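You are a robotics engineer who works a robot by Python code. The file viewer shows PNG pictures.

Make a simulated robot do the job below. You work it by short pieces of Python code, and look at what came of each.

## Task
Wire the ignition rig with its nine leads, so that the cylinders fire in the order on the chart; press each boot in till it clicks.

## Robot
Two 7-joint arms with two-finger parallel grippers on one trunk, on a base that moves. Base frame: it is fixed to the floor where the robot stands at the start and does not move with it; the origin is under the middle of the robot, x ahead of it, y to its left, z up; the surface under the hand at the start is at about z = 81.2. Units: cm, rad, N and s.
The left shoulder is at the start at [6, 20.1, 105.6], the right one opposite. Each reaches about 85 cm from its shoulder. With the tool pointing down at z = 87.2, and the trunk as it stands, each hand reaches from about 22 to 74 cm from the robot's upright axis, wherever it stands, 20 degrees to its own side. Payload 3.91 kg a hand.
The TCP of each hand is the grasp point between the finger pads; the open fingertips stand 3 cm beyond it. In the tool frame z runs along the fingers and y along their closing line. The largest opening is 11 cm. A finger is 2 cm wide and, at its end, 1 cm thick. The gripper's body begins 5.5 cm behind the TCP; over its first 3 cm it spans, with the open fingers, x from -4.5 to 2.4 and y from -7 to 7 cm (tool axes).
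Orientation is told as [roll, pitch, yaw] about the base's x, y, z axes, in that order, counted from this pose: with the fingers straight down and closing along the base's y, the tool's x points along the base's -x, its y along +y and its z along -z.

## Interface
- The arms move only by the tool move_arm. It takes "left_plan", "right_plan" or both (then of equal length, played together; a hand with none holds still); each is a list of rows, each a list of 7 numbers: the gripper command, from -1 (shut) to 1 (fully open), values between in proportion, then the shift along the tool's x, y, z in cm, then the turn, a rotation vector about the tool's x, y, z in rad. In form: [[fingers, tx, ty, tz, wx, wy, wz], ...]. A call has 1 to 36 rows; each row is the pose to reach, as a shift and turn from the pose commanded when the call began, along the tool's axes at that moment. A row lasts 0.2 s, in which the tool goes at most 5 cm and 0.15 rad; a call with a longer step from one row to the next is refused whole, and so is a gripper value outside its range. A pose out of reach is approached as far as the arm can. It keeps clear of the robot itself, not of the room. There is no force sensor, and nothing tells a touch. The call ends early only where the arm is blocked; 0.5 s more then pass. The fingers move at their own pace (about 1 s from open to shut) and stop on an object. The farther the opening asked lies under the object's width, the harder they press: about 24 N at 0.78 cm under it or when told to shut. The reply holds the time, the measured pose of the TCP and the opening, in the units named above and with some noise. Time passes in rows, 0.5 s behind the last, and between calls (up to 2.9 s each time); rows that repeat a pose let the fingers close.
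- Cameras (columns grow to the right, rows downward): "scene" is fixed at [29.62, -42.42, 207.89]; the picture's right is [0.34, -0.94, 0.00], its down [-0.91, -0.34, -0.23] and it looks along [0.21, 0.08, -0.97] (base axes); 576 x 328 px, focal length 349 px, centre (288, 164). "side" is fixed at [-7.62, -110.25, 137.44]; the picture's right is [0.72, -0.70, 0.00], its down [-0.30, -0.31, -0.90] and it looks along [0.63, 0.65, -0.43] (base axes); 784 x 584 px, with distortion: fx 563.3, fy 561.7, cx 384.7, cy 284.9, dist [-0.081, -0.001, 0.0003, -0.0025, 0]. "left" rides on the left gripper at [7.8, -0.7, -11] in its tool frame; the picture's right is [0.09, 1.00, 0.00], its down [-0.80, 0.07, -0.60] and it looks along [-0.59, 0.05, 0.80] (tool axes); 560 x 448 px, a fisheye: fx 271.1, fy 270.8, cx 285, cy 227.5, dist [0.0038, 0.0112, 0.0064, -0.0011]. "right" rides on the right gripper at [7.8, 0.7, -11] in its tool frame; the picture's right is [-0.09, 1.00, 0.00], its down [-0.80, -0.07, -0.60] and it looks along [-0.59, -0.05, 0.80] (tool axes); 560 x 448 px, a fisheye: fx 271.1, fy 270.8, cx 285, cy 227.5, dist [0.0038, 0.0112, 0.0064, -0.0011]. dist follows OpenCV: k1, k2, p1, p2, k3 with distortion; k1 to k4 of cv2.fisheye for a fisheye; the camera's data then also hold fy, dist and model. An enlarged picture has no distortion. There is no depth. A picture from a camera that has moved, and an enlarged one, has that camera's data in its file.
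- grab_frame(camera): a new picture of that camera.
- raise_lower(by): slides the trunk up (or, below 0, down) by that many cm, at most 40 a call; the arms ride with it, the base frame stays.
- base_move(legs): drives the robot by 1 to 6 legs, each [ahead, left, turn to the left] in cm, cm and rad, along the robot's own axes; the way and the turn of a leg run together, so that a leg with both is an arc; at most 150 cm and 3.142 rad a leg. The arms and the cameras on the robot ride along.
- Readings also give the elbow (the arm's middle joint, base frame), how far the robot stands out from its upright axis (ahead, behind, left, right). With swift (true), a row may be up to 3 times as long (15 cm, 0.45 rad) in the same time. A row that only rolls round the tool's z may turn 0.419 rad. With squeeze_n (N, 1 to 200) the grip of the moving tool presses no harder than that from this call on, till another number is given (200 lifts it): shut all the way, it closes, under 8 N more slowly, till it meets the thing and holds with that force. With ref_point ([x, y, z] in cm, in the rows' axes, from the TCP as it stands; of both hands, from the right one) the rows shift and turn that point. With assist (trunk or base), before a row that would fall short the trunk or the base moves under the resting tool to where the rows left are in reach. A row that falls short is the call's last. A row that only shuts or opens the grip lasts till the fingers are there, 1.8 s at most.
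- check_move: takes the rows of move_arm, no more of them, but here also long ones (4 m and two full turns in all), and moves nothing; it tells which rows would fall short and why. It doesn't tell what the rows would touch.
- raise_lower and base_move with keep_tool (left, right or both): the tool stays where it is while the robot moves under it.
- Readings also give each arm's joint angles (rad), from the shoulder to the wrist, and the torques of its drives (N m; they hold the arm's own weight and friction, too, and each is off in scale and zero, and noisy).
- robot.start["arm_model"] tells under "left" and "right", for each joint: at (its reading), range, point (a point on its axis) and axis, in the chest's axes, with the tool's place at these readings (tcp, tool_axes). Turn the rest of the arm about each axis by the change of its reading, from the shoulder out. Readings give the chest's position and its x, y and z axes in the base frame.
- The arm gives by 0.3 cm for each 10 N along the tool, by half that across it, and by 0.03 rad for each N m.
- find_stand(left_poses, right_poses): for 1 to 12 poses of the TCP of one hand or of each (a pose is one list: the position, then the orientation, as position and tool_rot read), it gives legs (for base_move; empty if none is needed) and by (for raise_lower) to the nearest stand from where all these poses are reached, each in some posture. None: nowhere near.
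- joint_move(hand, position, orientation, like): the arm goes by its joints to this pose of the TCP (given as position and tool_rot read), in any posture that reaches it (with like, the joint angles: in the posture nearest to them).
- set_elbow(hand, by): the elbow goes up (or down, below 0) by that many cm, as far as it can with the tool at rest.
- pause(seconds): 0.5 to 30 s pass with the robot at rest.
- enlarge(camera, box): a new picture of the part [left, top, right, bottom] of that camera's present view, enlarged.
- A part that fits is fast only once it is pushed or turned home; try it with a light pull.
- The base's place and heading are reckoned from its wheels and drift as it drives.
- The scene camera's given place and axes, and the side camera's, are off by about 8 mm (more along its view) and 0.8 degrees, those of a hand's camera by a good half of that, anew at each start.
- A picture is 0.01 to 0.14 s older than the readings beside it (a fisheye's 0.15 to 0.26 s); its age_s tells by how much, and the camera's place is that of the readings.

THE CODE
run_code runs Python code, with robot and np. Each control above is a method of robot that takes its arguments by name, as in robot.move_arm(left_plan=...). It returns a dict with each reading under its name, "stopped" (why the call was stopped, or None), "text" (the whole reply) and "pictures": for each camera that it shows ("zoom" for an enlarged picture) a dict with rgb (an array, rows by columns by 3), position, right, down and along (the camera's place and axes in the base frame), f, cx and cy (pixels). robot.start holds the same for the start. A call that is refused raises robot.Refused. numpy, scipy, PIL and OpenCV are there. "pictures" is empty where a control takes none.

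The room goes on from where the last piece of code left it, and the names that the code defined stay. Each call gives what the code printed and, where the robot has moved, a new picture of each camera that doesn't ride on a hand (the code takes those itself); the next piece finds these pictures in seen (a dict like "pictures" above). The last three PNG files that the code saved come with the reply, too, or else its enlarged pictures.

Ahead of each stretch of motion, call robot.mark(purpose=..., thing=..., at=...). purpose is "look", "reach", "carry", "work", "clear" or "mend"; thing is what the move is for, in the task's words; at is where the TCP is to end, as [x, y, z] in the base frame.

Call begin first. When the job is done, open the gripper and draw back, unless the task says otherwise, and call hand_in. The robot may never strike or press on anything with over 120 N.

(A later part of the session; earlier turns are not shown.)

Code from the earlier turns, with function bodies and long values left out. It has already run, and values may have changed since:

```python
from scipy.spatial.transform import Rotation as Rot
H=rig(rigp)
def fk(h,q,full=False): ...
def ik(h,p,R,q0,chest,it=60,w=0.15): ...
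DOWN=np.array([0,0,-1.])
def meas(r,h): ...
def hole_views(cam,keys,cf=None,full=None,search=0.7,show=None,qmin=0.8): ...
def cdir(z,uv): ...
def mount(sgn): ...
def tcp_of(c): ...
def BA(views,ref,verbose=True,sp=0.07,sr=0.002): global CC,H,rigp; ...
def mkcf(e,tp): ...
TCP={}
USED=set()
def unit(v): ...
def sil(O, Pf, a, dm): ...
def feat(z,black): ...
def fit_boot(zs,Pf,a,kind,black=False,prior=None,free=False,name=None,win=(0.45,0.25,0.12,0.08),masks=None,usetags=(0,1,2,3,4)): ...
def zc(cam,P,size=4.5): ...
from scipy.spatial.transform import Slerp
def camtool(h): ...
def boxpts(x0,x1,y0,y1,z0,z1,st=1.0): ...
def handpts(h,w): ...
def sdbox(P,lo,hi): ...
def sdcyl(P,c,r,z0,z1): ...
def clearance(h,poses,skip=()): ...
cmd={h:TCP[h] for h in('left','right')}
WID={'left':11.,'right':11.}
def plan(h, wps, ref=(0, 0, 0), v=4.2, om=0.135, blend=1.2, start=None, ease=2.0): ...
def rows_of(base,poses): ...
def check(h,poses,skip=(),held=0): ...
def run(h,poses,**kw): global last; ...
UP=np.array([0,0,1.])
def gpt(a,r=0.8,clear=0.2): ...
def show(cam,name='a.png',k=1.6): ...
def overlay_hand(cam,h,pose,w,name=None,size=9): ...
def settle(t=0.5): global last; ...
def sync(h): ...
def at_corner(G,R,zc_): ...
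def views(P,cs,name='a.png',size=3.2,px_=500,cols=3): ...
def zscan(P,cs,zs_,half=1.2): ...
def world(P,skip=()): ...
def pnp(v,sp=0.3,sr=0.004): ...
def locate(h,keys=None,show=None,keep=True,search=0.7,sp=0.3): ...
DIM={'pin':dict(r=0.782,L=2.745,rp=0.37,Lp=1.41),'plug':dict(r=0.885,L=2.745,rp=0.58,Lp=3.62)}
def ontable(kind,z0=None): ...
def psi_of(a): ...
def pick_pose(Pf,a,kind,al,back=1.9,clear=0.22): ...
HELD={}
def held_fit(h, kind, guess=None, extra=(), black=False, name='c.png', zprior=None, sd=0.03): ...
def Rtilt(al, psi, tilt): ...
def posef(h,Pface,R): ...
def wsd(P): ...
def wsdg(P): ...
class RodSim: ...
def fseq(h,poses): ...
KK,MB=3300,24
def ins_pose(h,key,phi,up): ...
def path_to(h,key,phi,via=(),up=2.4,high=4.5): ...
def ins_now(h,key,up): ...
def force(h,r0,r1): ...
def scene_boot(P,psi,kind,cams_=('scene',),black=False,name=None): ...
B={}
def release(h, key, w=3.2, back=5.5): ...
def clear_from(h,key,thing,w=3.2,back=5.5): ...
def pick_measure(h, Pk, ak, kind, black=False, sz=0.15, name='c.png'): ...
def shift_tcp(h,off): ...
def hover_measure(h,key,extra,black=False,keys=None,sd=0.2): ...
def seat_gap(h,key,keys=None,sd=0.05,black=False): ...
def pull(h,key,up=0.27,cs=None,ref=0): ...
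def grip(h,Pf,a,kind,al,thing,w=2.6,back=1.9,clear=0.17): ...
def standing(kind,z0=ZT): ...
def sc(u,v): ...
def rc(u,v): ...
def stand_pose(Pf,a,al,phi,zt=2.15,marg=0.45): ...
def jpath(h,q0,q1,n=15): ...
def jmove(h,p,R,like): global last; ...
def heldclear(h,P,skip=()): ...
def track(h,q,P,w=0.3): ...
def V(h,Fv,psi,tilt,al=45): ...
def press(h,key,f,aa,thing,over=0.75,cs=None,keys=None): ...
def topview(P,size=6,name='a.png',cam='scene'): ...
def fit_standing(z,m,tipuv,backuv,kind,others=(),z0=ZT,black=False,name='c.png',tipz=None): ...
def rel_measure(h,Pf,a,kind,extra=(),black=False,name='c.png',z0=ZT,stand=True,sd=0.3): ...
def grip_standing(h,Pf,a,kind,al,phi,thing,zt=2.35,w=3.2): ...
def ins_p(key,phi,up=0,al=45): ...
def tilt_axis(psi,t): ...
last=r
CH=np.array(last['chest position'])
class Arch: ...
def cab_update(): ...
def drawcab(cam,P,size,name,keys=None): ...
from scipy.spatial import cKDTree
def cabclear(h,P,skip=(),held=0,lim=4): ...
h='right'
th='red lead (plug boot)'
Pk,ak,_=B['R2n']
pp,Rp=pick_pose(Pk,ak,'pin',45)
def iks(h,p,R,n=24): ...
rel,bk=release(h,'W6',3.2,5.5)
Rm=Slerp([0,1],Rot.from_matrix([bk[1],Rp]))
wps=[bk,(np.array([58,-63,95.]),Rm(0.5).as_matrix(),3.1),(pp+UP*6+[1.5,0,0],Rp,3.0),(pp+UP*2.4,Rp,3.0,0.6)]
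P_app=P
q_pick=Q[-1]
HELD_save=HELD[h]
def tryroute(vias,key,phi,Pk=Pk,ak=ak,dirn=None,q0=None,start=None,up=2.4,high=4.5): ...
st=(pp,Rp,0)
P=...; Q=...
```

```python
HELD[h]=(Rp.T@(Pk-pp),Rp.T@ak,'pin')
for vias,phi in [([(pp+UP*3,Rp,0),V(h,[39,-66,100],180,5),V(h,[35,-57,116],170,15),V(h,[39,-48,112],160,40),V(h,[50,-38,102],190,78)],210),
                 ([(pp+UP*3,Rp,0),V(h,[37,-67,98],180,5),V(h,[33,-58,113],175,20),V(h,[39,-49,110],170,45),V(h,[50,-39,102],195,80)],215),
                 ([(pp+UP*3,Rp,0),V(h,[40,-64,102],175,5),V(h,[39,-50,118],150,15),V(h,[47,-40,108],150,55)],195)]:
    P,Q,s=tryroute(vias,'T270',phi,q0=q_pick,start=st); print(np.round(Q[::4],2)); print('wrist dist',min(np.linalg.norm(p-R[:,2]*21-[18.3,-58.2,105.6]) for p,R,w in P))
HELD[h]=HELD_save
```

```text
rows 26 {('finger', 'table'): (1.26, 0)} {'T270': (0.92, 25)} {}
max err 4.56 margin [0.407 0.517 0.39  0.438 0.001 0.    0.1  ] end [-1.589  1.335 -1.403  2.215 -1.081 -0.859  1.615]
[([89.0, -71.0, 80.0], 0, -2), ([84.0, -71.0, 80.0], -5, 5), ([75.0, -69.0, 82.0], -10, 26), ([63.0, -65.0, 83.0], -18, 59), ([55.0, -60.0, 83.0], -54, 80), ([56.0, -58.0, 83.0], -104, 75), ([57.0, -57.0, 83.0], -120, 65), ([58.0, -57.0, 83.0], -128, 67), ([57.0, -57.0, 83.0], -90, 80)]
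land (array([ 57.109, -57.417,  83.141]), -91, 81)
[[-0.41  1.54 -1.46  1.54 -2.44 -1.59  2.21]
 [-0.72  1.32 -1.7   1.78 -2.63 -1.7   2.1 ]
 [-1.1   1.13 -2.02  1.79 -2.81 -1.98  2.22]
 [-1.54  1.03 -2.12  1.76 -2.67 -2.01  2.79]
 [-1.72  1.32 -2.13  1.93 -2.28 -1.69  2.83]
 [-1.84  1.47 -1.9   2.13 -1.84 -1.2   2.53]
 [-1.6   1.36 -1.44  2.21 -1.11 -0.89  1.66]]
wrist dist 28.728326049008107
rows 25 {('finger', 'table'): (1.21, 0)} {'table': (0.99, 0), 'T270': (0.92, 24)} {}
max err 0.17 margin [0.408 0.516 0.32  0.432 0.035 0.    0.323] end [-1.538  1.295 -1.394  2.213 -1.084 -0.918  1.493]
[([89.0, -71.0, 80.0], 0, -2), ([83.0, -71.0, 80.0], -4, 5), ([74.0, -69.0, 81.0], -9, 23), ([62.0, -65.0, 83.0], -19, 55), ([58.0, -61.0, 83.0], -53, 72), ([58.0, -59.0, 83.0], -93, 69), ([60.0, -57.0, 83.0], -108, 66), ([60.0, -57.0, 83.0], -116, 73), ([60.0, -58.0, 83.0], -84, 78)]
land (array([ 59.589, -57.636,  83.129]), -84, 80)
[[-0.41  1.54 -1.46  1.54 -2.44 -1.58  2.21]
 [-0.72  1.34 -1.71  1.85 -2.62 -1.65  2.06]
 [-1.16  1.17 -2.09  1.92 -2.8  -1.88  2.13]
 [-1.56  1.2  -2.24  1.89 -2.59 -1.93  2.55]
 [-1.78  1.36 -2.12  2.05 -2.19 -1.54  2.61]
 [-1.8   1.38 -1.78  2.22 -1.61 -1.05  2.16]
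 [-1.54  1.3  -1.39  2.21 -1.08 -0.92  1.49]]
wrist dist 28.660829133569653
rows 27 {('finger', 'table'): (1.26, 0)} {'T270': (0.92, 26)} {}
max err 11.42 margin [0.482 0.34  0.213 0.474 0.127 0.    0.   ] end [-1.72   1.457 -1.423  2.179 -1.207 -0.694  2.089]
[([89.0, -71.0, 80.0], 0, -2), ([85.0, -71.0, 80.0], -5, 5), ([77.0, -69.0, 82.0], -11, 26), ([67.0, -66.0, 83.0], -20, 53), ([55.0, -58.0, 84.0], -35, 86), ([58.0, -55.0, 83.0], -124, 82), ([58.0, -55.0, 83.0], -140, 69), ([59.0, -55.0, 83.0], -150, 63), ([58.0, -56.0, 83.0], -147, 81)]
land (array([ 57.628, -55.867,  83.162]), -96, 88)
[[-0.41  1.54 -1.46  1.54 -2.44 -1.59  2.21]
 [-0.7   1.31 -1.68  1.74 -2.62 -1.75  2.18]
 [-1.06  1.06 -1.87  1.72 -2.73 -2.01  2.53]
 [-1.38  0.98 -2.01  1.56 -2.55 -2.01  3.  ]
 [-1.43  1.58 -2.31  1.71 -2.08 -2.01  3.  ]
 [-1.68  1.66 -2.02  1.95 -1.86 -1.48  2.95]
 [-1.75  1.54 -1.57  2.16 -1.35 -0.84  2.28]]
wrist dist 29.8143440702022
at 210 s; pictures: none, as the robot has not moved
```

```python
HELD[h]=(Rp.T@(Pk-pp),Rp.T@ak,'pin')
for vias,phi in [([(pp+UP*3,Rp,0),V(h,[38,-69,98],180,18),V(h,[34,-63,116],180,38),V(h,[42,-51,111],185,60),V(h,[52,-39,101],205,86)],220),
                 ([(pp+UP*3,Rp,0),V(h,[39,-69,100],180,20),V(h,[37,-63,119],180,42),V(h,[44,-51,112],190,65),V(h,[53,-39,101],210,88)],225),
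                 ([(pp+UP*3,Rp,0),V(h,[36,-70,96],180,18),V(h,[31,-65,112],180,38),V(h,[41,-52,108],190,60),V(h,[52,-39,100],210,86)],225)]:
    P,Q,s=tryroute(vias,'T270',phi,q0=q_pick,start=st); print(np.round(Q[::4],2)); print('wrist dist',min(np.linalg.norm(p-R[:,2]*21-[18.3,-58.2,105.6]) for p,R,w in P))
HELD[h]=HELD_save
```

```text
rows 25 {('finger', 'table'): (1.22, 0)} {'table': (1.0, 0), 'T270': (0.92, 24)} {}
max err 0.00 margin [0.443 0.517 0.088 0.391 0.089 0.118 0.633] end [-1.484  1.253 -1.381  2.205 -1.105 -0.971  1.383]
[([89.0, -71.0, 80.0], 0, -2), ([83.0, -71.0, 81.0], -2, 6), ([74.0, -70.0, 82.0], -6, 31), ([57.0, -66.0, 83.0], -12, 75), ([56.0, -57.0, 86.0], 2, 86), ([60.0, -54.0, 85.0], -83, 82), ([61.0, -54.0, 84.0], -141, 72), ([61.0, -54.0, 84.0], -176, 80), ([60.0, -55.0, 84.0], 106, 88)]
land (array([ 60.055, -55.614,  83.162]), -101, 88)
[[-0.41  1.54 -1.46  1.54 -2.44 -1.58  2.21]
 [-0.74  1.27 -1.78  1.9  -2.56 -1.55  2.01]
 [-1.17  1.1  -2.28  1.94 -2.73 -1.76  1.98]
 [-1.56  1.13 -2.45  1.9  -2.61 -1.83  2.22]
 [-1.77  1.3  -2.22  2.1  -2.18 -1.48  2.34]
 [-1.76  1.3  -1.76  2.26 -1.51 -1.04  1.9 ]
 [-1.48  1.25 -1.38  2.2  -1.11 -0.97  1.38]]
wrist dist 27.486597574329462
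rows 25 {('finger', 'table'): (1.27, 0)} {'T270': (0.92, 24)} {}
max err 0.00 margin [0.464 0.517 0.108 0.388 0.129 0.097 0.702] end [-1.425  1.198 -1.355  2.19  -1.143 -1.004  1.278]
[([89.0, -71.0, 80.0], 0, -2), ([84.0, -71.0, 81.0], -2, 7), ([74.0, -70.0, 82.0], -5, 34), ([57.0, -66.0, 84.0], -11, 81), ([58.0, -58.0, 89.0], 3, 85), ([61.0, -53.0, 87.0], -78, 82), ([64.0, -54.0, 85.0], -107, 77), ([64.0, -55.0, 83.0], -90, 82), ([64.0, -56.0, 83.0], -72, 83)]
land (array([ 63.942, -55.594,  83.157]), -72, 85)
[[-0.41  1.54 -1.46  1.54 -2.44 -1.58  2.21]
 [-0.74  1.26 -1.79  1.86 -2.56 -1.58  2.02]
 [-1.15  1.06 -2.26  1.85 -2.7  -1.78  2.02]
 [-1.54  1.05 -2.44  1.79 -2.61 -1.84  2.23]
 [-1.76  1.24 -2.24  2.08 -2.18 -1.46  2.26]
 [-1.72  1.23 -1.76  2.27 -1.5  -1.04  1.78]
 [-1.42  1.2  -1.35  2.19 -1.14 -1.    1.28]]
wrist dist 27.391579503743362
rows 24 {('finger', 'table'): (1.27, 0)} {'T270': (0.92, 23)} {}
max err 0.00 margin [0.463 0.517 0.014 0.373 0.077 0.209 0.795] end [-1.429  1.215 -1.367  2.19  -1.14  -1.021  1.288]
[([89.0, -71.0, 80.0], 0, -2), ([82.0, -71.0, 80.0], -1, 6), ([71.0, -70.0, 82.0], -4, 30), ([55.0, -67.0, 83.0], -12, 73), ([54.0, -63.0, 83.0], -91, 76), ([58.0, -58.0, 83.0], -113, 69), ([58.0, -58.0, 83.0], -129, 70), ([58.0, -58.0, 83.0], -93, 75)]
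land (array([ 57.658, -58.333,  83.105]), -89, 77)
[[-0.41  1.54 -1.46  1.54 -2.44 -1.58  2.21]
 [-0.74  1.26 -1.8   1.99 -2.55 -1.49  1.94]
 [-1.21  1.11 -2.42  2.05 -2.76 -1.71  1.85]
 [-1.59  1.21 -2.46  2.08 -2.53 -1.73  2.1 ]
 [-1.78  1.3  -2.14  2.22 -2.04 -1.38  2.15]
 [-1.62  1.23 -1.61  2.25 -1.35 -1.04  1.59]]
wrist dist 26.98045111325507
at 210 s; pictures: none, as the robot has not moved
```

```python
q=np.array(last['right_joint angles']); qb,e=ik(h,bk[0],bk[1],q,CH,w=0)
for q0 in([0.11,0.89,-0.3,1.54,-0.28,1.42,-0.09],[-0.33,1.21,-1.1,1.54,0.33,1.43,-0.64],[-0.2,0.9,-0.7,1.5,0,1.5,-0.4]):
    q1,e=ik(h,pp+UP*9,Rp,q0,CH,w=0.02); J=jpath(h,qb,q1,13); PJ=[j[:3] for j in J]
    print(np.round(q1,2),e,clearance(h,PJ),cabclear(h,PJ)); print(np.round([j[0] for j in J][::2],0).tolist())
HELD[h]=(Rp.T@(Pk-pp),Rp.T@ak,'pin'); q1,e=ik(h,pp,Rp,q1,CH,w=0.02)
P,Q,s=tryroute([(pp+UP*3,Rp,0),V(h,[36,-70,96],180,18),V(h,[31,-65,112],180,38),V(h,[41,-52,108],190,60),V(h,[52,-39,100],210,86)],'T270',225,q0=q1,start=st); print(np.round(Q[::3],2))
HELD[h]=HELD_save
```

```text
[ 0.05  0.74 -0.32  1.56 -0.28  1.55 -0.11] 1.2963186215527468e-14 {} {('T315', 'finger'): (2.7, 0)}
[[66.0, -52.0, 94.0], [76.0, -55.0, 93.0], [83.0, -64.0, 94.0], [81.0, -75.0, 93.0], [71.0, -81.0, 89.0], [59.0, -79.0, 88.0], [48.0, -71.0, 92.0]]
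[-0.41  1.08 -1.16  1.56  0.24  1.54 -0.64] 6.470007045094168e-14 {} {('T315', 'finger'): (2.7, 0)}
[[66.0, -52.0, 94.0], [77.0, -55.0, 94.0], [84.0, -66.0, 95.0], [81.0, -78.0, 96.0], [69.0, -85.0, 94.0], [56.0, -82.0, 91.0], [48.0, -71.0, 92.0]]
[-0.23  0.86 -0.76  1.56 -0.04  1.51 -0.35] 1.800929516797908e-14 {} {('T315', 'finger'): (2.7, 0)}
[[66.0, -52.0, 94.0], [77.0, -55.0, 94.0], [83.0, -64.0, 95.0], [81.0, -76.0, 95.0], [71.0, -83.0, 92.0], [58.0, -80.0, 90.0], [48.0, -71.0, 92.0]]
rows 24 {('finger', 'table'): (1.27, 0)} {'T270': (0.92, 23)} {}
max err 0.00 margin [1.135 1.008 1.578 0.373 1.625 0.16  1.963] end [-1.089  0.691 -0.786  2.19  -1.092 -0.436  0.87 ]
[([89.0, -71.0, 80.0], 0, -2), ([82.0, -71.0, 80.0], -1, 6), ([71.0, -70.0, 82.0], -4, 30), ([55.0, -67.0, 83.0], -12, 73), ([54.0, -63.0, 83.0], -91, 76), ([58.0, -58.0, 83.0], -113, 69), ([58.0, -58.0, 83.0], -129, 70), ([58.0, -58.0, 83.0], -93, 75)]
land (array([ 57.658, -58.333,  83.105]), -89, 77)
[[-0.13  1.03 -0.7   1.54  0.01  1.36 -0.35]
 [-0.37  0.6  -0.84  1.88 -0.11  1.27 -0.31]
 [-0.87 -0.1  -0.95  2.08 -0.43  1.51  0.12]
 [-0.85 -0.46 -0.39  2.01 -0.41  1.85  0.48]
 [-0.84 -0.33 -0.21  2.08 -0.4   1.51  0.57]
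 [-0.87 -0.15 -0.17  2.18 -0.5   1.04  0.63]
 [-0.85  0.1  -0.2   2.28 -0.81  0.45  0.78]
 [-1.12  0.57 -0.77  2.2  -1.24 -0.31  1.02]]
at 210 s; pictures: none, as the robot has not moved
```

```python
HELD[h]=(Rp.T@(Pk-pp),Rp.T@ak,'pin')
vias=[(pp+UP*3,Rp,0),V(h,[36.5,-70,96],182,20),V(h,[32,-65,111],185,42),V(h,[41,-52,107],195,62),V(h,[52,-39,100],212,86)]
P,Q,s=tryroute(vias,'T270',225,q0=q_pick,start=st); print(np.round(Q[::3],2))
seq=P_app[3::3]+[P_app[-1],(pp,Rp,3)]+P[1::1]
seq=seq if len(seq)<=36 else seq[:12]+seq[12::2]
print(robot.check_move(right_plan=rows_of(cmd[h],seq))['text']); HELD[h]=HELD_save
```

```text
rows 24 {('finger', 'table'): (1.21, 0)} {'table': (0.99, 0), 'T270': (0.92, 23)} {}
max err 0.00 margin [0.471 0.517 0.008 0.369 0.125 0.262 0.796] end [-1.427  1.209 -1.363  2.19  -1.141 -1.016  1.285]
[([89.0, -71.0, 80.0], 0, -2), ([83.0, -71.0, 80.0], -1, 6), ([72.0, -70.0, 82.0], -5, 30), ([57.0, -66.0, 83.0], -13, 71), ([55.0, -63.0, 83.0], -86, 73), ([58.0, -59.0, 83.0], -109, 66), ([58.0, -59.0, 83.0], -119, 70), ([58.0, -59.0, 83.0], -90, 72)]
land (array([ 57.939, -59.119,  83.06 ]), -88, 73)
[[-0.41  1.54 -1.46  1.54 -2.44 -1.58  2.21]
 [-0.65  1.33 -1.67  1.88 -2.5  -1.49  2.01]
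 [-0.98  1.16 -2.09  2.09 -2.62 -1.52  1.84]
 [-1.34  1.1  -2.53  2.05 -2.74 -1.72  1.81]
 [-1.61  1.21 -2.46  2.12 -2.49 -1.68  2.01]
 [-1.76  1.28 -2.23  2.22 -2.14 -1.46  2.09]
 [-1.76  1.27 -1.89  2.28 -1.67 -1.15  1.89]
 [-1.5   1.22 -1.47  2.19 -1.23 -1.05  1.4 ]]
right hand would fall short: row 27, 28, 29, 30, 31, 32 (row 27: the arm would meet the other arm; short by 3.1 cm and 0.087 rad; another posture of the arm reaches the last pose; with assist the robot looks for a place from which the rows are in reach)
at 210 s; pictures: scene, side
```

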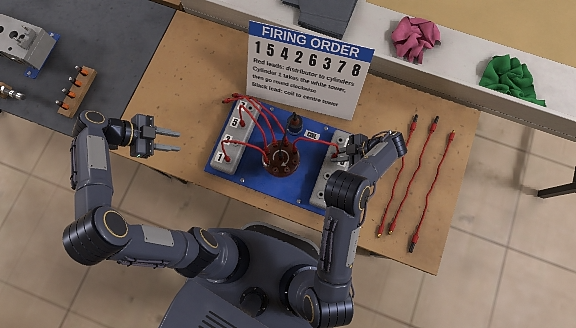

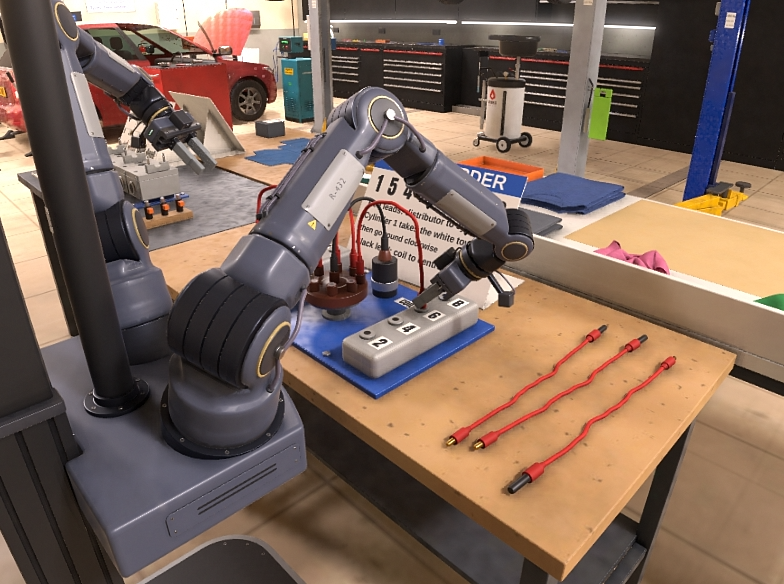

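```python
def elb(h,q): return np.round(fk(h,np.array(q),True)[2][[1,3,5]]+CH,0).tolist()
for q_ in Q[::3]: print(np.round(q_,2),elb('right',q_))
print('left',last['left_joint angles'],elb('left',last['left_joint angles']),last['left_elbow'])
print('right now',elb('right',last['right_joint angles']),last['right_elbow'])
print([ (i+1,np.round(s_[0]).tolist()) for i,s_ in enumerate(seq)][20:])
```

```text
[-0.41  1.54 -1.46  1.54 -2.44 -1.58  2.21] [[18.0, -58.0, 105.0], [49.0, -46.0, 111.0], [63.0, -71.0, 98.0]]
[-0.65  1.33 -1.67  1.88 -2.5  -1.49  2.01] [[18.0, -58.0, 105.0], [44.0, -42.0, 120.0], [54.0, -70.0, 110.0]]
[-0.98  1.16 -2.09  2.09 -2.62 -1.52  1.84] [[18.0, -58.0, 105.0], [35.0, -39.0, 127.0], [44.0, -68.0, 123.0]]
[-1.34  1.1  -2.53  2.05 -2.74 -1.72  1.81] [[18.0, -58.0, 105.0], [25.0, -36.0, 130.0], [35.0, -65.0, 134.0]]
[-1.61  1.21 -2.46  2.12 -2.49 -1.68  2.01] [[18.0, -58.0, 105.0], [17.0, -33.0, 127.0], [34.0, -58.0, 133.0]]
[-1.76  1.28 -2.23  2.22 -2.14 -1.46  2.09] [[18.0, -58.0, 105.0], [12.0, -32.0, 125.0], [36.0, -52.0, 128.0]]
[-1.76  1.27 -1.89  2.28 -1.67 -1.15  1.89] [[18.0, -58.0, 105.0], [12.0, -32.0, 126.0], [38.0, -48.0, 121.0]]
[-1.5   1.22 -1.47  2.19 -1.23 -1.05  1.4 ] [[18.0, -58.0, 105.0], [20.0, -32.0, 127.0], [44.0, -46.0, 113.0]]
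left [1.051, -0.019, 0.213, 1.73, 0.497, 1.517, -2.079] [[18.0, -18.0, 105.0], [18.0, -7.0, 137.0], [38.0, 13.0, 125.0]] [17.87, -6.71, 137.44]
right now [[18.0, -58.0, 105.0], [46.0, -51.0, 124.0], [68.0, -62.0, 105.0]] [45.57, -51.21, 123.64]
[(21, [38.0, -57.0, 113.0]), (22, [39.0, -54.0, 112.0]), (23, [41.0, -51.0, 110.0]), (24, [43.0, -49.0, 109.0]), (25, [45.0, -47.0, 108.0]), (26, [47.0, -44.0, 106.0]), (27, [49.0, -42.0, 105.0]), (28, [51.0, -40.0, 103.0]), (29, [53.0, -38.0, 101.0]), (30, [55.0, -37.0, 98.0]), (31, [55.0, -36.0, 97.0]), (32, [55.0, -36.0, 96.0])]
at 210 s; pictures: none, as the robot has not moved
```

```python
from scipy.interpolate import CubicSpline
def jrows(h,qs,w=3.1,v=4.0,om=0.13,ts=None):
    cs=CubicSpline(ts if ts is not None else np.arange(len(qs)),np.array(qs),bc_type='natural'); T_=np.linspace(cs.x[0],cs.x[-1],400); S=[fk(h,cs(t)) for t in T_]
    ds=[max(np.linalg.norm(b[0]-a[0])/v,Rot.from_matrix(b[1]@a[1].T).magnitude()/om) for a,b in zip(S,S[1:])]; s=np.r_[0,np.cumsum(ds)]; n=int(np.ceil(s[-1]))
    tt=np.interp(np.linspace(0,s[-1],n+1)[1:],s,T_); return [(fk(h,cs(t))[0]+CH,fk(h,cs(t))[1],w) for t in tt],cs(tt)
q1,e=ik(h,pp+UP*5,Rp,[-0.2,0.9,-0.7,1.5,0,1.5,-0.4],CH,w=0.0); print(qb,q1)
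for qm in([-0.35,0.5,-0.8,2.0,-0.9,0,0.1],[-0.3,0.55,-0.6,2.0,-1.1,0,0.2],[-0.25,0.6,-0.7,1.9,-1.0,0,0.1]):
    PJ,QJ=jrows(h,[qb,qm,q1]); print(len(PJ),clearance(h,PJ),cabclear(h,PJ),np.round([j[0] for j in PJ][::3],0).tolist())
    HELD[h]=(Rp.T@(Pk-pp),Rp.T@ak,'pin'); seq=[bk]+PJ[1::2]+[(pp,Rp,3)]+P[1::2]+[P[-1]]; HELD[h]=HELD_save
    print(len(seq),robot.check_move(right_plan=rows_of(cmd[h],seq))['text'])
```

```text
[-0.368  1.067 -0.958  1.268 -2.078 -1.641  0.659] [-0.179  0.946 -0.733  1.556 -0.013  1.433 -0.351]
27 {} {('T315', 'finger'): (2.6, 0)} [[67.0, -52.0, 95.0], [70.0, -54.0, 97.0], [72.0, -59.0, 99.0], [72.0, -65.0, 99.0], [67.0, -71.0, 97.0], [61.0, -76.0, 94.0], [55.0, -78.0, 91.0], [50.0, -77.0, 89.0], [48.0, -74.0, 88.0]]
28 right hand would fall short: row 25 (row 25: the arm would meet the other arm; short by 5.2 cm and 0.157 rad; another posture of the arm reaches the last pose; with assist the robot looks for a place from which the rows are in reach)
26 {} {('T315', 'finger'): (2.3, 0)} [[67.0, -52.0, 95.0], [70.0, -53.0, 96.0], [71.0, -56.0, 96.0], [69.0, -61.0, 95.0], [65.0, -67.0, 92.0], [59.0, -72.0, 90.0], [54.0, -75.0, 88.0], [50.0, -75.0, 87.0], [48.0, -72.0, 88.0]]
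28 right hand would fall short: row 25, 26, 27 (row 25: the arm would meet the other arm; short by 4.0 cm and 0.122 rad; another posture of the arm reaches the last pose; with assist the robot looks for a place from which the rows are in reach)
27 {} {('T315', 'finger'): (2.7, 0)} [[67.0, -52.0, 95.0], [71.0, -54.0, 96.0], [73.0, -59.0, 97.0], [73.0, -66.0, 96.0], [69.0, -72.0, 94.0], [63.0, -76.0, 91.0], [57.0, -79.0, 89.0], [52.0, -78.0, 87.0], [49.0, -75.0, 87.0]]
28 right hand would fall short: row 25 (row 25: the arm would meet the other arm; short by 5.8 cm and 0.175 rad; another posture of the arm reaches the last pose; with assist the robot looks for a place from which the rows are in reach)
at 210 s; pictures: scene, side
```

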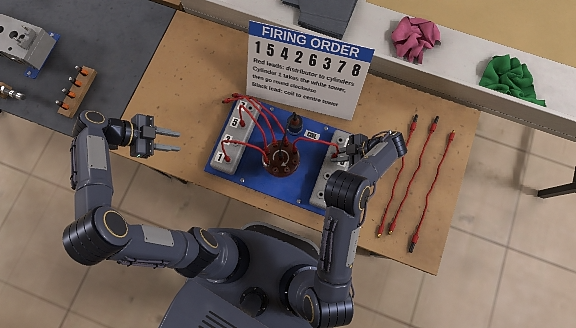

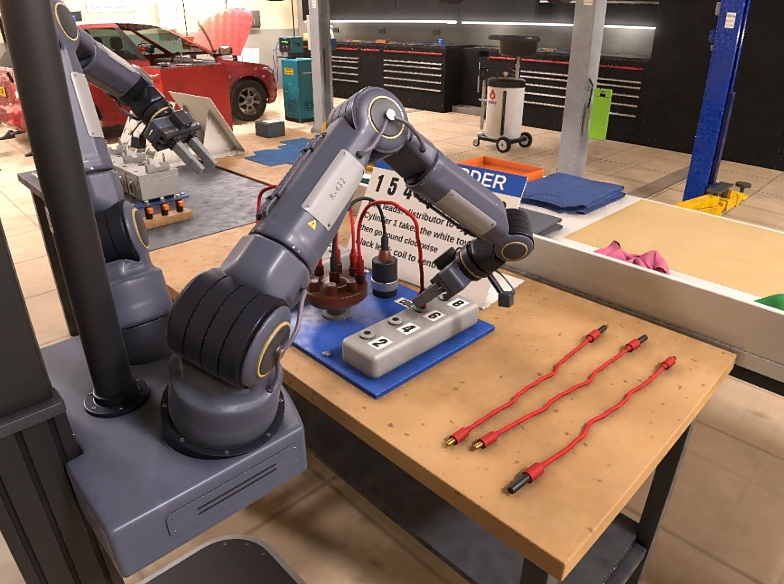

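```python
PJ,QJ=jrows(h,[qb,[-0.35,0.5,-0.8,2.0,-0.9,0,0.1],q1],w=3.1); print(np.round(QJ[8:13],2))
k=9; e0=bk[0]-(fk(h,qb)[0]+CH)
Pp=rel+plan(h,[bk]+[PJ[i] for i in(3,6,k)],start=rel[-1],blend=0.8); r=check(h,Pp,skip=('W6',)); print(cabclear(h,Pp[3:])); assert 'every row' in r['text']
robot.mark(purpose='clear',thing=th,at=list(map(float,Pp[-1][0]))); run(h,Pp); USED.add('W6')
q=np.array(last['right_joint angles'])
q1,e=ik(h,pp+UP*8,Rp,[-0.1,0.8,-0.6,1.5,-0.1,1.5,-0.3],CH,w=0.0); J=jpath(h,q,q1,13); PJ2=[j[:3] for j in J]
print(np.round(q1,2),e,clearance(h,PJ2),cabclear(h,PJ2)); print(np.round([j[0] for j in J][::2],0).tolist())
```

```text
[[-0.37  0.67 -0.87  1.77 -1.42 -0.75  0.35]
 [-0.37  0.63 -0.85  1.82 -1.34 -0.64  0.31]
 [-0.37  0.59 -0.84  1.87 -1.26 -0.52  0.27]
 [-0.37  0.56 -0.83  1.91 -1.18 -0.4   0.23]
 [-0.36  0.54 -0.82  1.95 -1.1  -0.29  0.2 ]]
rows 15 clear {('finger', 'bank'): (0.96, 1), ('finger', 'W6'): (0.43, 0)}
every row is in reach
{('T315', 'finger'): (2.3, 0)}
t 214.0 stopped None pos [ 71.17 -64.96  99.37] err [-0.462  0.238  0.015] [0.006 0.008 0.002] w 3.17 q [-0.532, 0.752, -1.119, 1.838, -1.285, -0.81, 0.389]
[-0.13  0.83 -0.61  1.56 -0.12  1.5  -0.26] 2.5111304248933588e-15 {} {}
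[[71.0, -65.0, 100.0], [73.0, -72.0, 97.0], [70.0, -78.0, 95.0], [65.0, -81.0, 92.0], [59.0, -81.0, 89.0], [53.0, -77.0, 89.0], [48.0, -71.0, 91.0]]
at 214 s; pictures: scene, side
```

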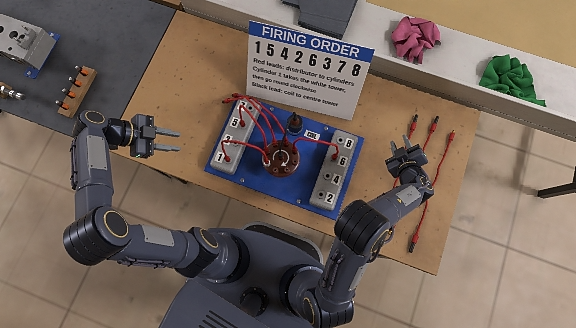

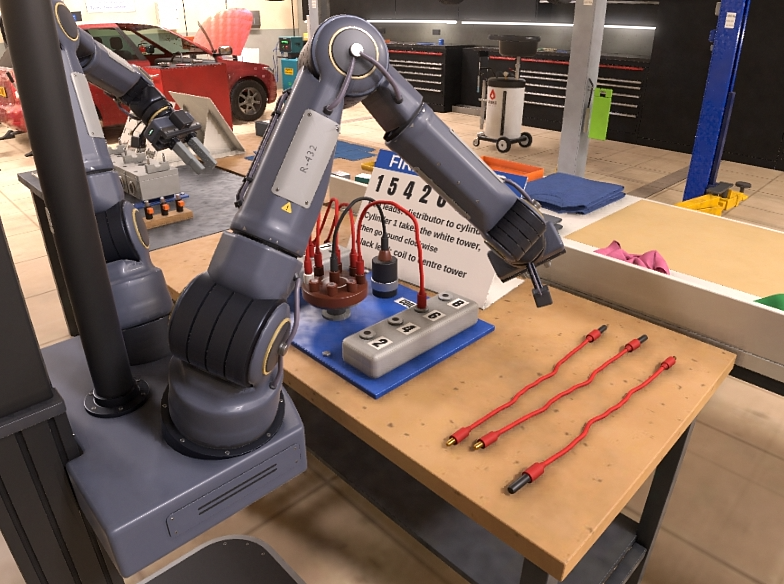

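```python
th='red lead (distributor boot)'
robot.mark(purpose='reach',thing=th,at=list(map(float,pp+UP*2.4)))
jmove(h,pp+UP*7,Rp,q1); WID[h]=3.1
run(h,plan(h,[(pp+UP*2.4,Rp,3.0,0.7)],blend=0.6)); settle()
P1,a1,P2=pick_measure(h,Pk,ak,'pin'); show('right','a.png',1.5)
```

```text
t 217.7 None [0.056 0.038 0.105] [-0.001 -0.001  0.002] [-0.113, 0.82, -0.567, 1.592, -0.145, 1.471, -0.229]
t 218.9 stopped None pos [ 47.59 -70.31  85.41] err [-0.474  0.674  0.267] [-0.001  0.003  0.002] w 3.04 q [-0.065, 0.922, -0.543, 1.58, -0.126, 1.381, -0.222]
right holes  | rms 0.0 corr [ 0.47  -0.496 -0.252  0.     0.     0.   ] vs cmd [-0.091  0.192  0.219] [-0.002  0.005  0.004]
on table [ 44.827 -71.36   80.591] -180.0 by size [ 44.833 -71.358  80.613] known [ 44.75  -70.982  80.498]
at 219 s; pictures: scene, side, c.png, a.png
```

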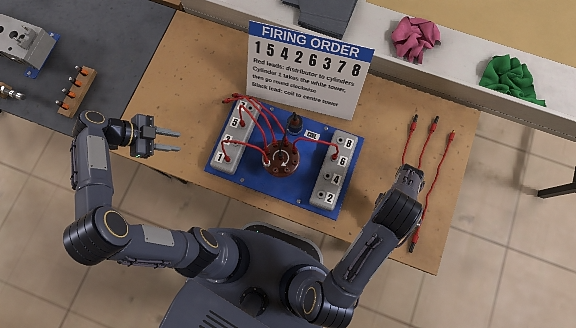

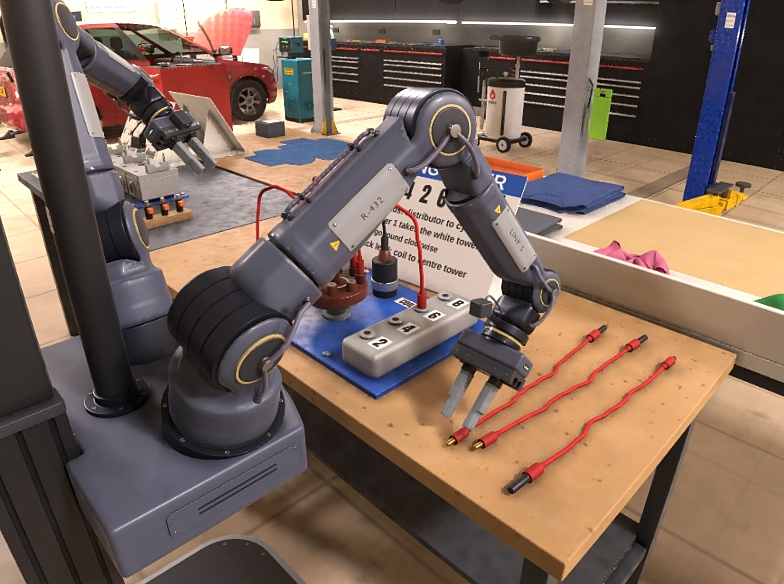

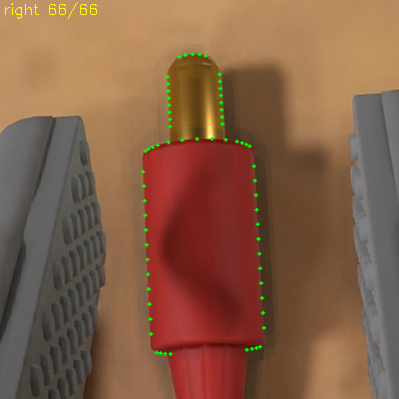

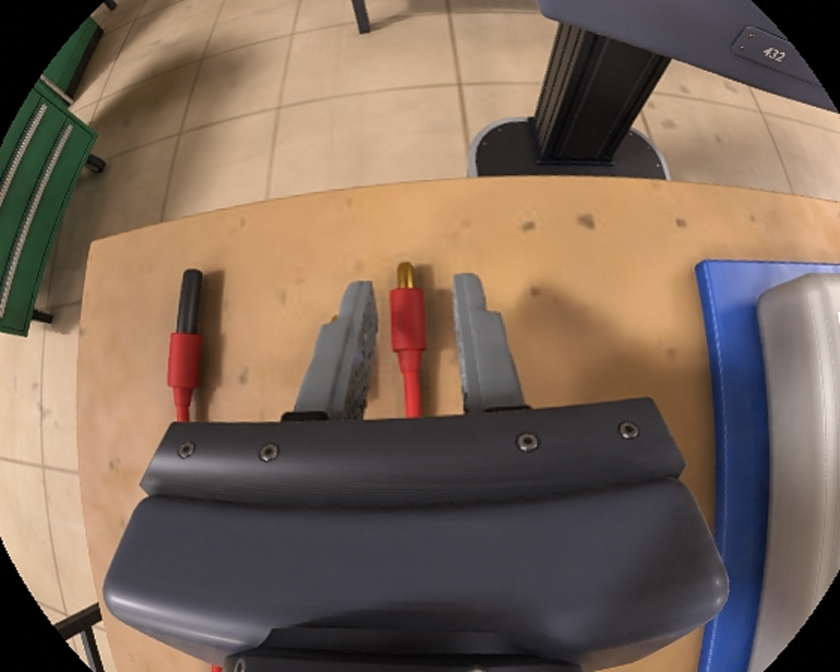

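```python
shift_tcp(h,Pk-(0.3*P1+0.7*P2)); grip(h,Pk,a1,'pin',45,th,w=2.45,clear=0.12)
w=last[h+'_width']; print(w,HELD[h]); pp,Rp=cmd[h]
vias=[(pp+UP*3,Rp,0),V(h,[36.5,-70,96],182,20),V(h,[32,-65,111],185,42),V(h,[41,-52,107],195,62),V(h,[52,-39,100],212,86)]
P,Q,s=tryroute(vias,'T270',225,q0=np.array(last['right_joint angles'])); r=check(h,P,held=1.45)
```

```text
{('finger', 'table'): (0.12, 2)}
t 221.0 stopped None pos [ 47.76 -71.01  82.86] err [-0.304 -0.03   0.221] [ 0.001 -0.008 -0.007] w 1.44 q [-0.028, 0.983, -0.55, 1.553, -0.103, 1.328, -0.244]
1.44 (array([0.829, 0.   , 3.858]), array([ 0.71 , -0.   ,  0.704]), 'pin')
rows 24 {('finger', 'table'): (1.11, 0)} {'table': (0.99, 0), 'T270': (0.92, 23)} {}
max err 0.00 margin [1.141 1.022 1.782 0.371 1.508 0.277 1.876] end [-1.088  0.693 -0.784  2.188 -1.087 -0.437  0.866]
[([89.0, -71.0, 80.0], 0, -2), ([83.0, -71.0, 80.0], -1, 6), ([72.0, -70.0, 82.0], -5, 30), ([57.0, -66.0, 83.0], -13, 70), ([55.0, -63.0, 83.0], -86, 73), ([58.0, -59.0, 83.0], -109, 66), ([59.0, -59.0, 83.0], -119, 70), ([58.0, -59.0, 83.0], -90, 71)]
land (array([ 57.973, -59.142,  83.058]), -88, 73)
rows 24 clear {('finger', 'table'): (1.11, 0)}
every row is in reach
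at 221 s; pictures: scene, side
```

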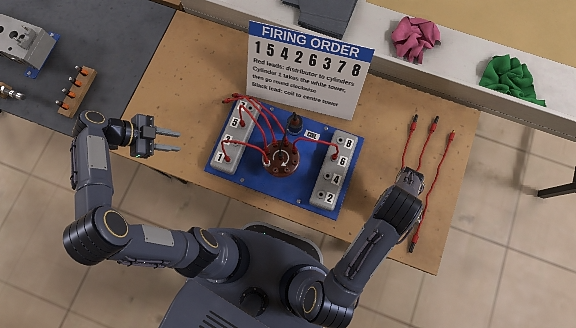

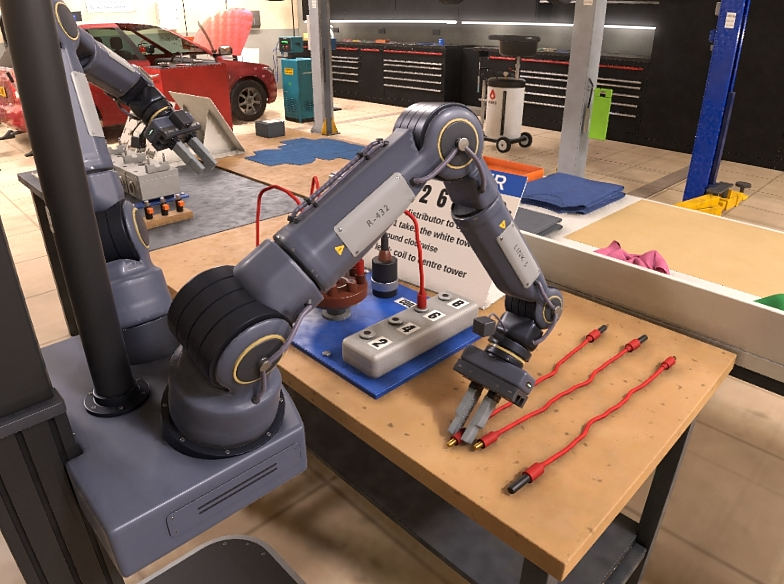

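```python
vias=[(pp+UP*3,Rp,0),V(h,[36.5,-70,96],182,20),V(h,[32,-65,111],185,42),V(h,[41,-52,107],193,62),V(h,[52,-39,100],205,86)]
P,Q,s=tryroute(vias,'T270',212,q0=np.array(last['right_joint angles'])); r=check(h,P,held=1.45)
p_,R_=ins_pose(h,'T270',212,0); X=np.vstack([s.o,s.X]); t=np.arange(len(X)); Xi=np.array([np.interp(np.linspace(0,len(X)-1,80),t,X[:,i]) for i in range(3)]).T
print({n:round(cKDTree(Xi[4:]).query(Y@R_.T+p_)[0].min(),1) for n,Y in handpts(h,1.45).items()})
assert 'every row' in r['text']
robot.mark(purpose='carry',thing=th,at=list(map(float,P[-1][0]))); run(h,P); settle(); HOV=last
locate('left',keep=False)
f,aa=hover_measure(h,'T270',['left'],keys=['T270','T225','T180','W3','W4','W2','W8']); views(H['T270']+UP*2,[h,'left','scene'],size=4.5,name='a.png')
```

```text
rows 24 {('finger', 'table'): (1.1, 0)} {'table': (0.98, 0), 'T270': (0.92, 23)} {}
max err 0.00 margin [1.499 1.023 1.855 0.373 0.591 0.277 0.919] end [-0.42   0.564  0.17   2.213 -2.272  0.399  2.069]
[([89.0, -71.0, 80.0], 0, -2), ([83.0, -71.0, 80.0], -1, 6), ([72.0, -70.0, 82.0], -5, 29), ([57.0, -66.0, 83.0], -13, 70), ([55.0, -63.0, 83.0], -85, 73), ([58.0, -60.0, 83.0], -109, 67), ([58.0, -60.0, 83.0], -117, 70), ([58.0, -59.0, 83.0], -91, 69)]
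land (array([ 57.73 , -59.633,  83.024]), -88, 71)
rows 24 clear {('finger', 'table'): (1.1, 0)}
every row is in reach
{'finger': np.float64(2.3), 'body': np.float64(0.6), 'wrist': np.float64(6.8), 'camera': np.float64(10.9)}
t 226.4 stopped None pos [ 54.85 -35.57  96.24] err [-0.283  0.06   0.189] [ 0.002 -0.004 -0.003] w 1.44 q [-0.489, 0.546, 0.098, 2.229, -2.323, 0.384, 2.147]
left holes T180 T225 W2 W3 W4 W7 | rms 0.3 corr [ 0.519  0.162 -0.118  0.001  0.    -0.001] vs cmd [-0.025  0.094 -0.024] [-0.001 -0.001  0.   ]
right holes T270 T225 W3 W4 | rms 0.5 corr [ 0.227 -0.394 -0.164 -0.002 -0.    -0.003] vs cmd [-0.021 -0.336 -0.066] [-0.003 -0.001 -0.004]
held face [ 0.73  -0.008  3.866] axis [0.73  0.013 0.684] alpha 46.9 d [-0.099 -0.008  0.008]
face [ 0.056 -0.321  2.397] axis [-0.03  -0.008 -1.   ] tip [ 0.014 -0.332  0.988]
at 228 s; pictures: scene, side, c.png, a.png
```

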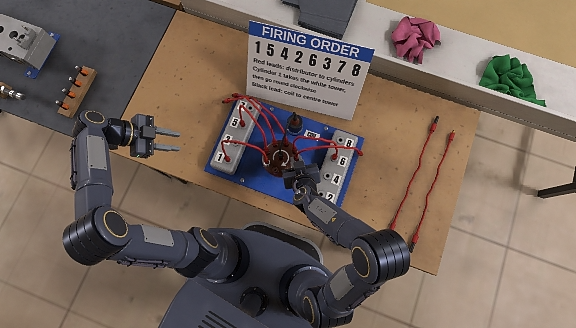

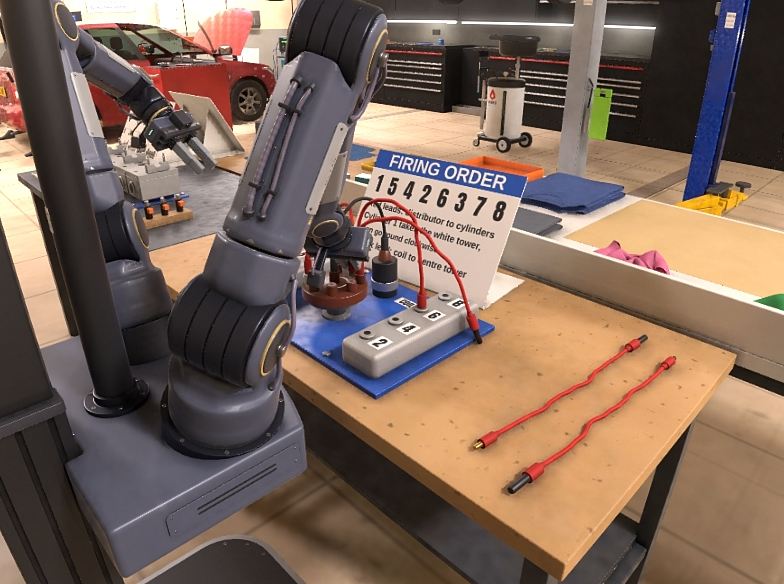

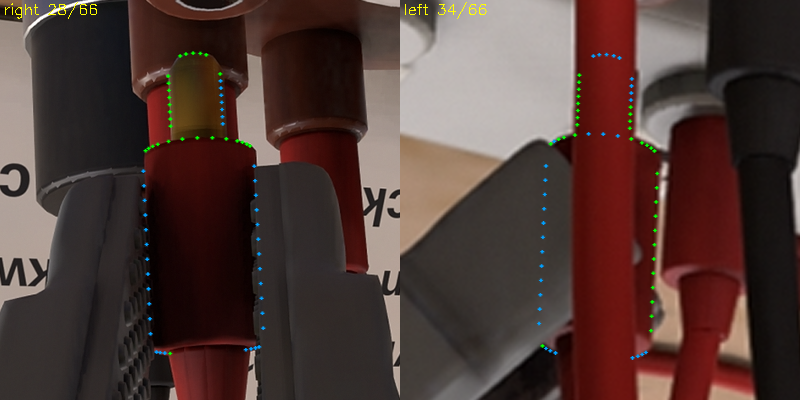

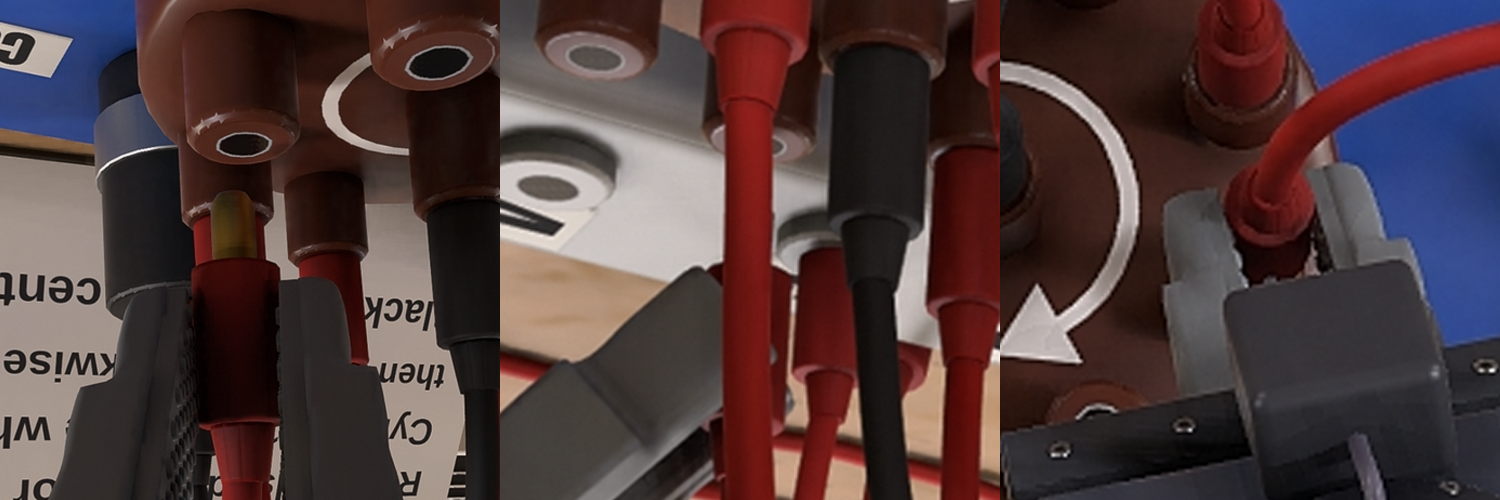

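```python
f2,aa2=held_fit(h,'pin',guess=(f,aa),extra=['side'],sd=0.15,name='c.png'); p,R=TCP[h]; print('face',p+R@f2-H['T270'],R@aa2,'tip',p+R@(f2+aa2*DIM['pin']['Lp'])-H['T270'])
views(H['T270']+UP*2,['side','scene'],size=4,name='a.png'); z=drawcab('scene',np.array([62,-45,90.]),14,'b.png',keys=['T315'])
```

```text
held face [ 0.708 -0.01   3.921] axis [0.733 0.002 0.68 ] alpha 47.2 d [-0.022 -0.002  0.055]
face [ 0.104 -0.294  2.374] [-0.029 -0.02  -0.999] tip [ 0.063 -0.322  0.965]
at 228 s; pictures: c.png, a.png, b.png
```

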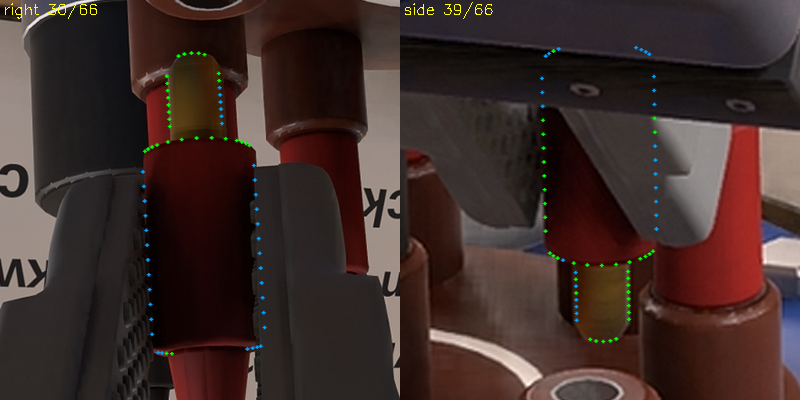

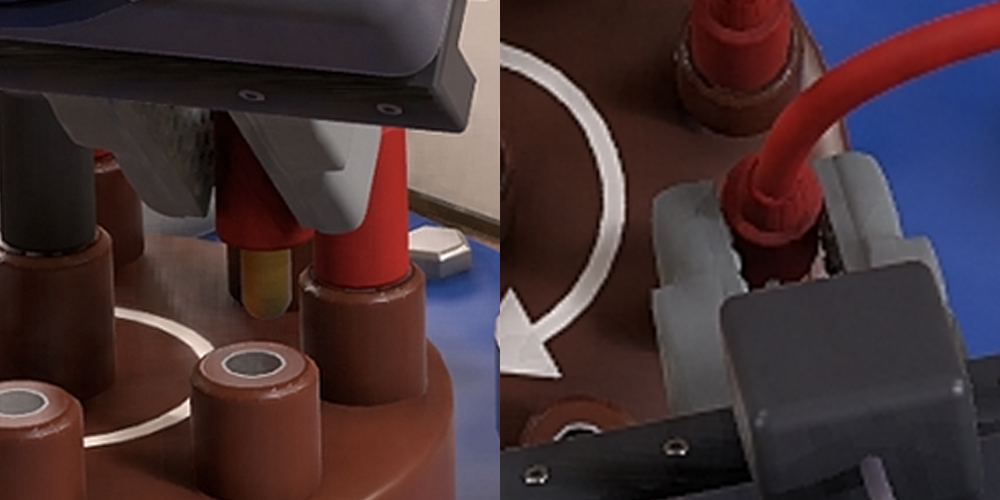

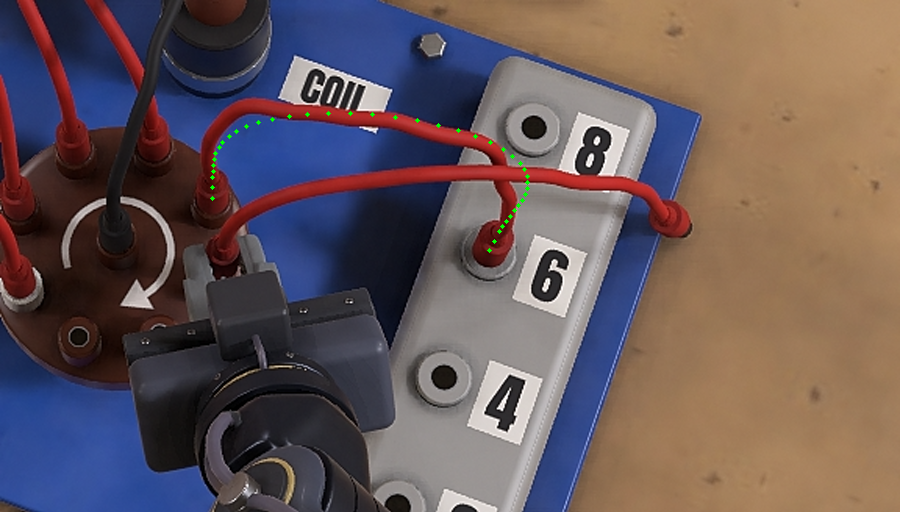

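```python
d=press(h,'T270',f2,aa2,th,cs=[h,'side'],keys=['T225','T180','W3','W4','W2'])
if d[2]<0.15: pull(h,'T270',cs=[h,'side'])
print(last['text'])
```

```text
t 229.4 stopped None pos [ 54.78 -35.45  93.63] err [-0.136  0.286  0.851] [ 0.011 -0.012  0.003] w 1.45 q [-0.358, 0.653, 0.216, 2.264, -2.536, 0.546, 2.297]
right holes T225 T180 W4 | rms 0.0 corr [ 0.288 -0.409 -0.311  0.001  0.    -0.   ] vs cmd [-0.051 -0.089  0.706] [ 0.008 -0.011  0.003]
  face rel. seat [-0.02  -0.058 -0.012] force [-4.711 -3.106 18.539]
t 230.1 stopped None pos [ 54.74 -35.52  93.75] err [-0.176  0.216 -0.049] [ 0.002  0.004 -0.   ] w 1.45 q [-0.377, 0.639, 0.202, 2.257, -2.491, 0.517, 2.267]
right holes T225 T180 W4 | rms 0.4 corr [ 0.287 -0.297 -0.402  0.001 -0.     0.002] vs cmd [ 0.037 -0.036 -0.311] [-0.001  0.006  0.003]
  face rel. seat [ 0.013 -0.033 -0.054] force [  6.115   5.158 -16.194]
time: 230.1
left_position: [44.95, 0.12, 111.15]
left_tool_rot: [0.0, -0.795, -1.131]
left_width: 3.21
left_joint angles: [1.051, -0.021, 0.213, 1.728, 0.497, 1.518, -2.077]
left_joint torques: [-2.38, -7.22, 1.81, -4.01, 0.66, 0.57, -0.1]
left_elbow: [17.62, -6.98, 137.44]
right_position: [54.74, -35.52, 93.75]
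right_tool_rot: [0.003, -0.821, 0.552]
right_width: 1.45
right_joint angles: [-0.377, 0.639, 0.202, 2.257, -2.491, 0.517, 2.267]
right_joint torques: [-4.43, -20.53, 4.78, -5.33, -0.67, 1.87, -0.08]
right_elbow: [36.82, -60.58, 133.99]
right joints allow a turn about the tool's z of: [2.269, -5.76]
trunk travel left (down, up): [-49.9, 9.1]
robot x, y, heading: [12.28, -37.93, 0.002]
stands out: [45.9, 28.7, 57.6, 30.2]
chest position: [12.41, -37.94, 105.38]
chest axes: [[1.0, 0.0006, -0.0016], [-0.0006, 1.0, -0.001], [0.0016, 0.001, 1.0]]
at 230 s; pictures: scene, side, a.png, b.png
```

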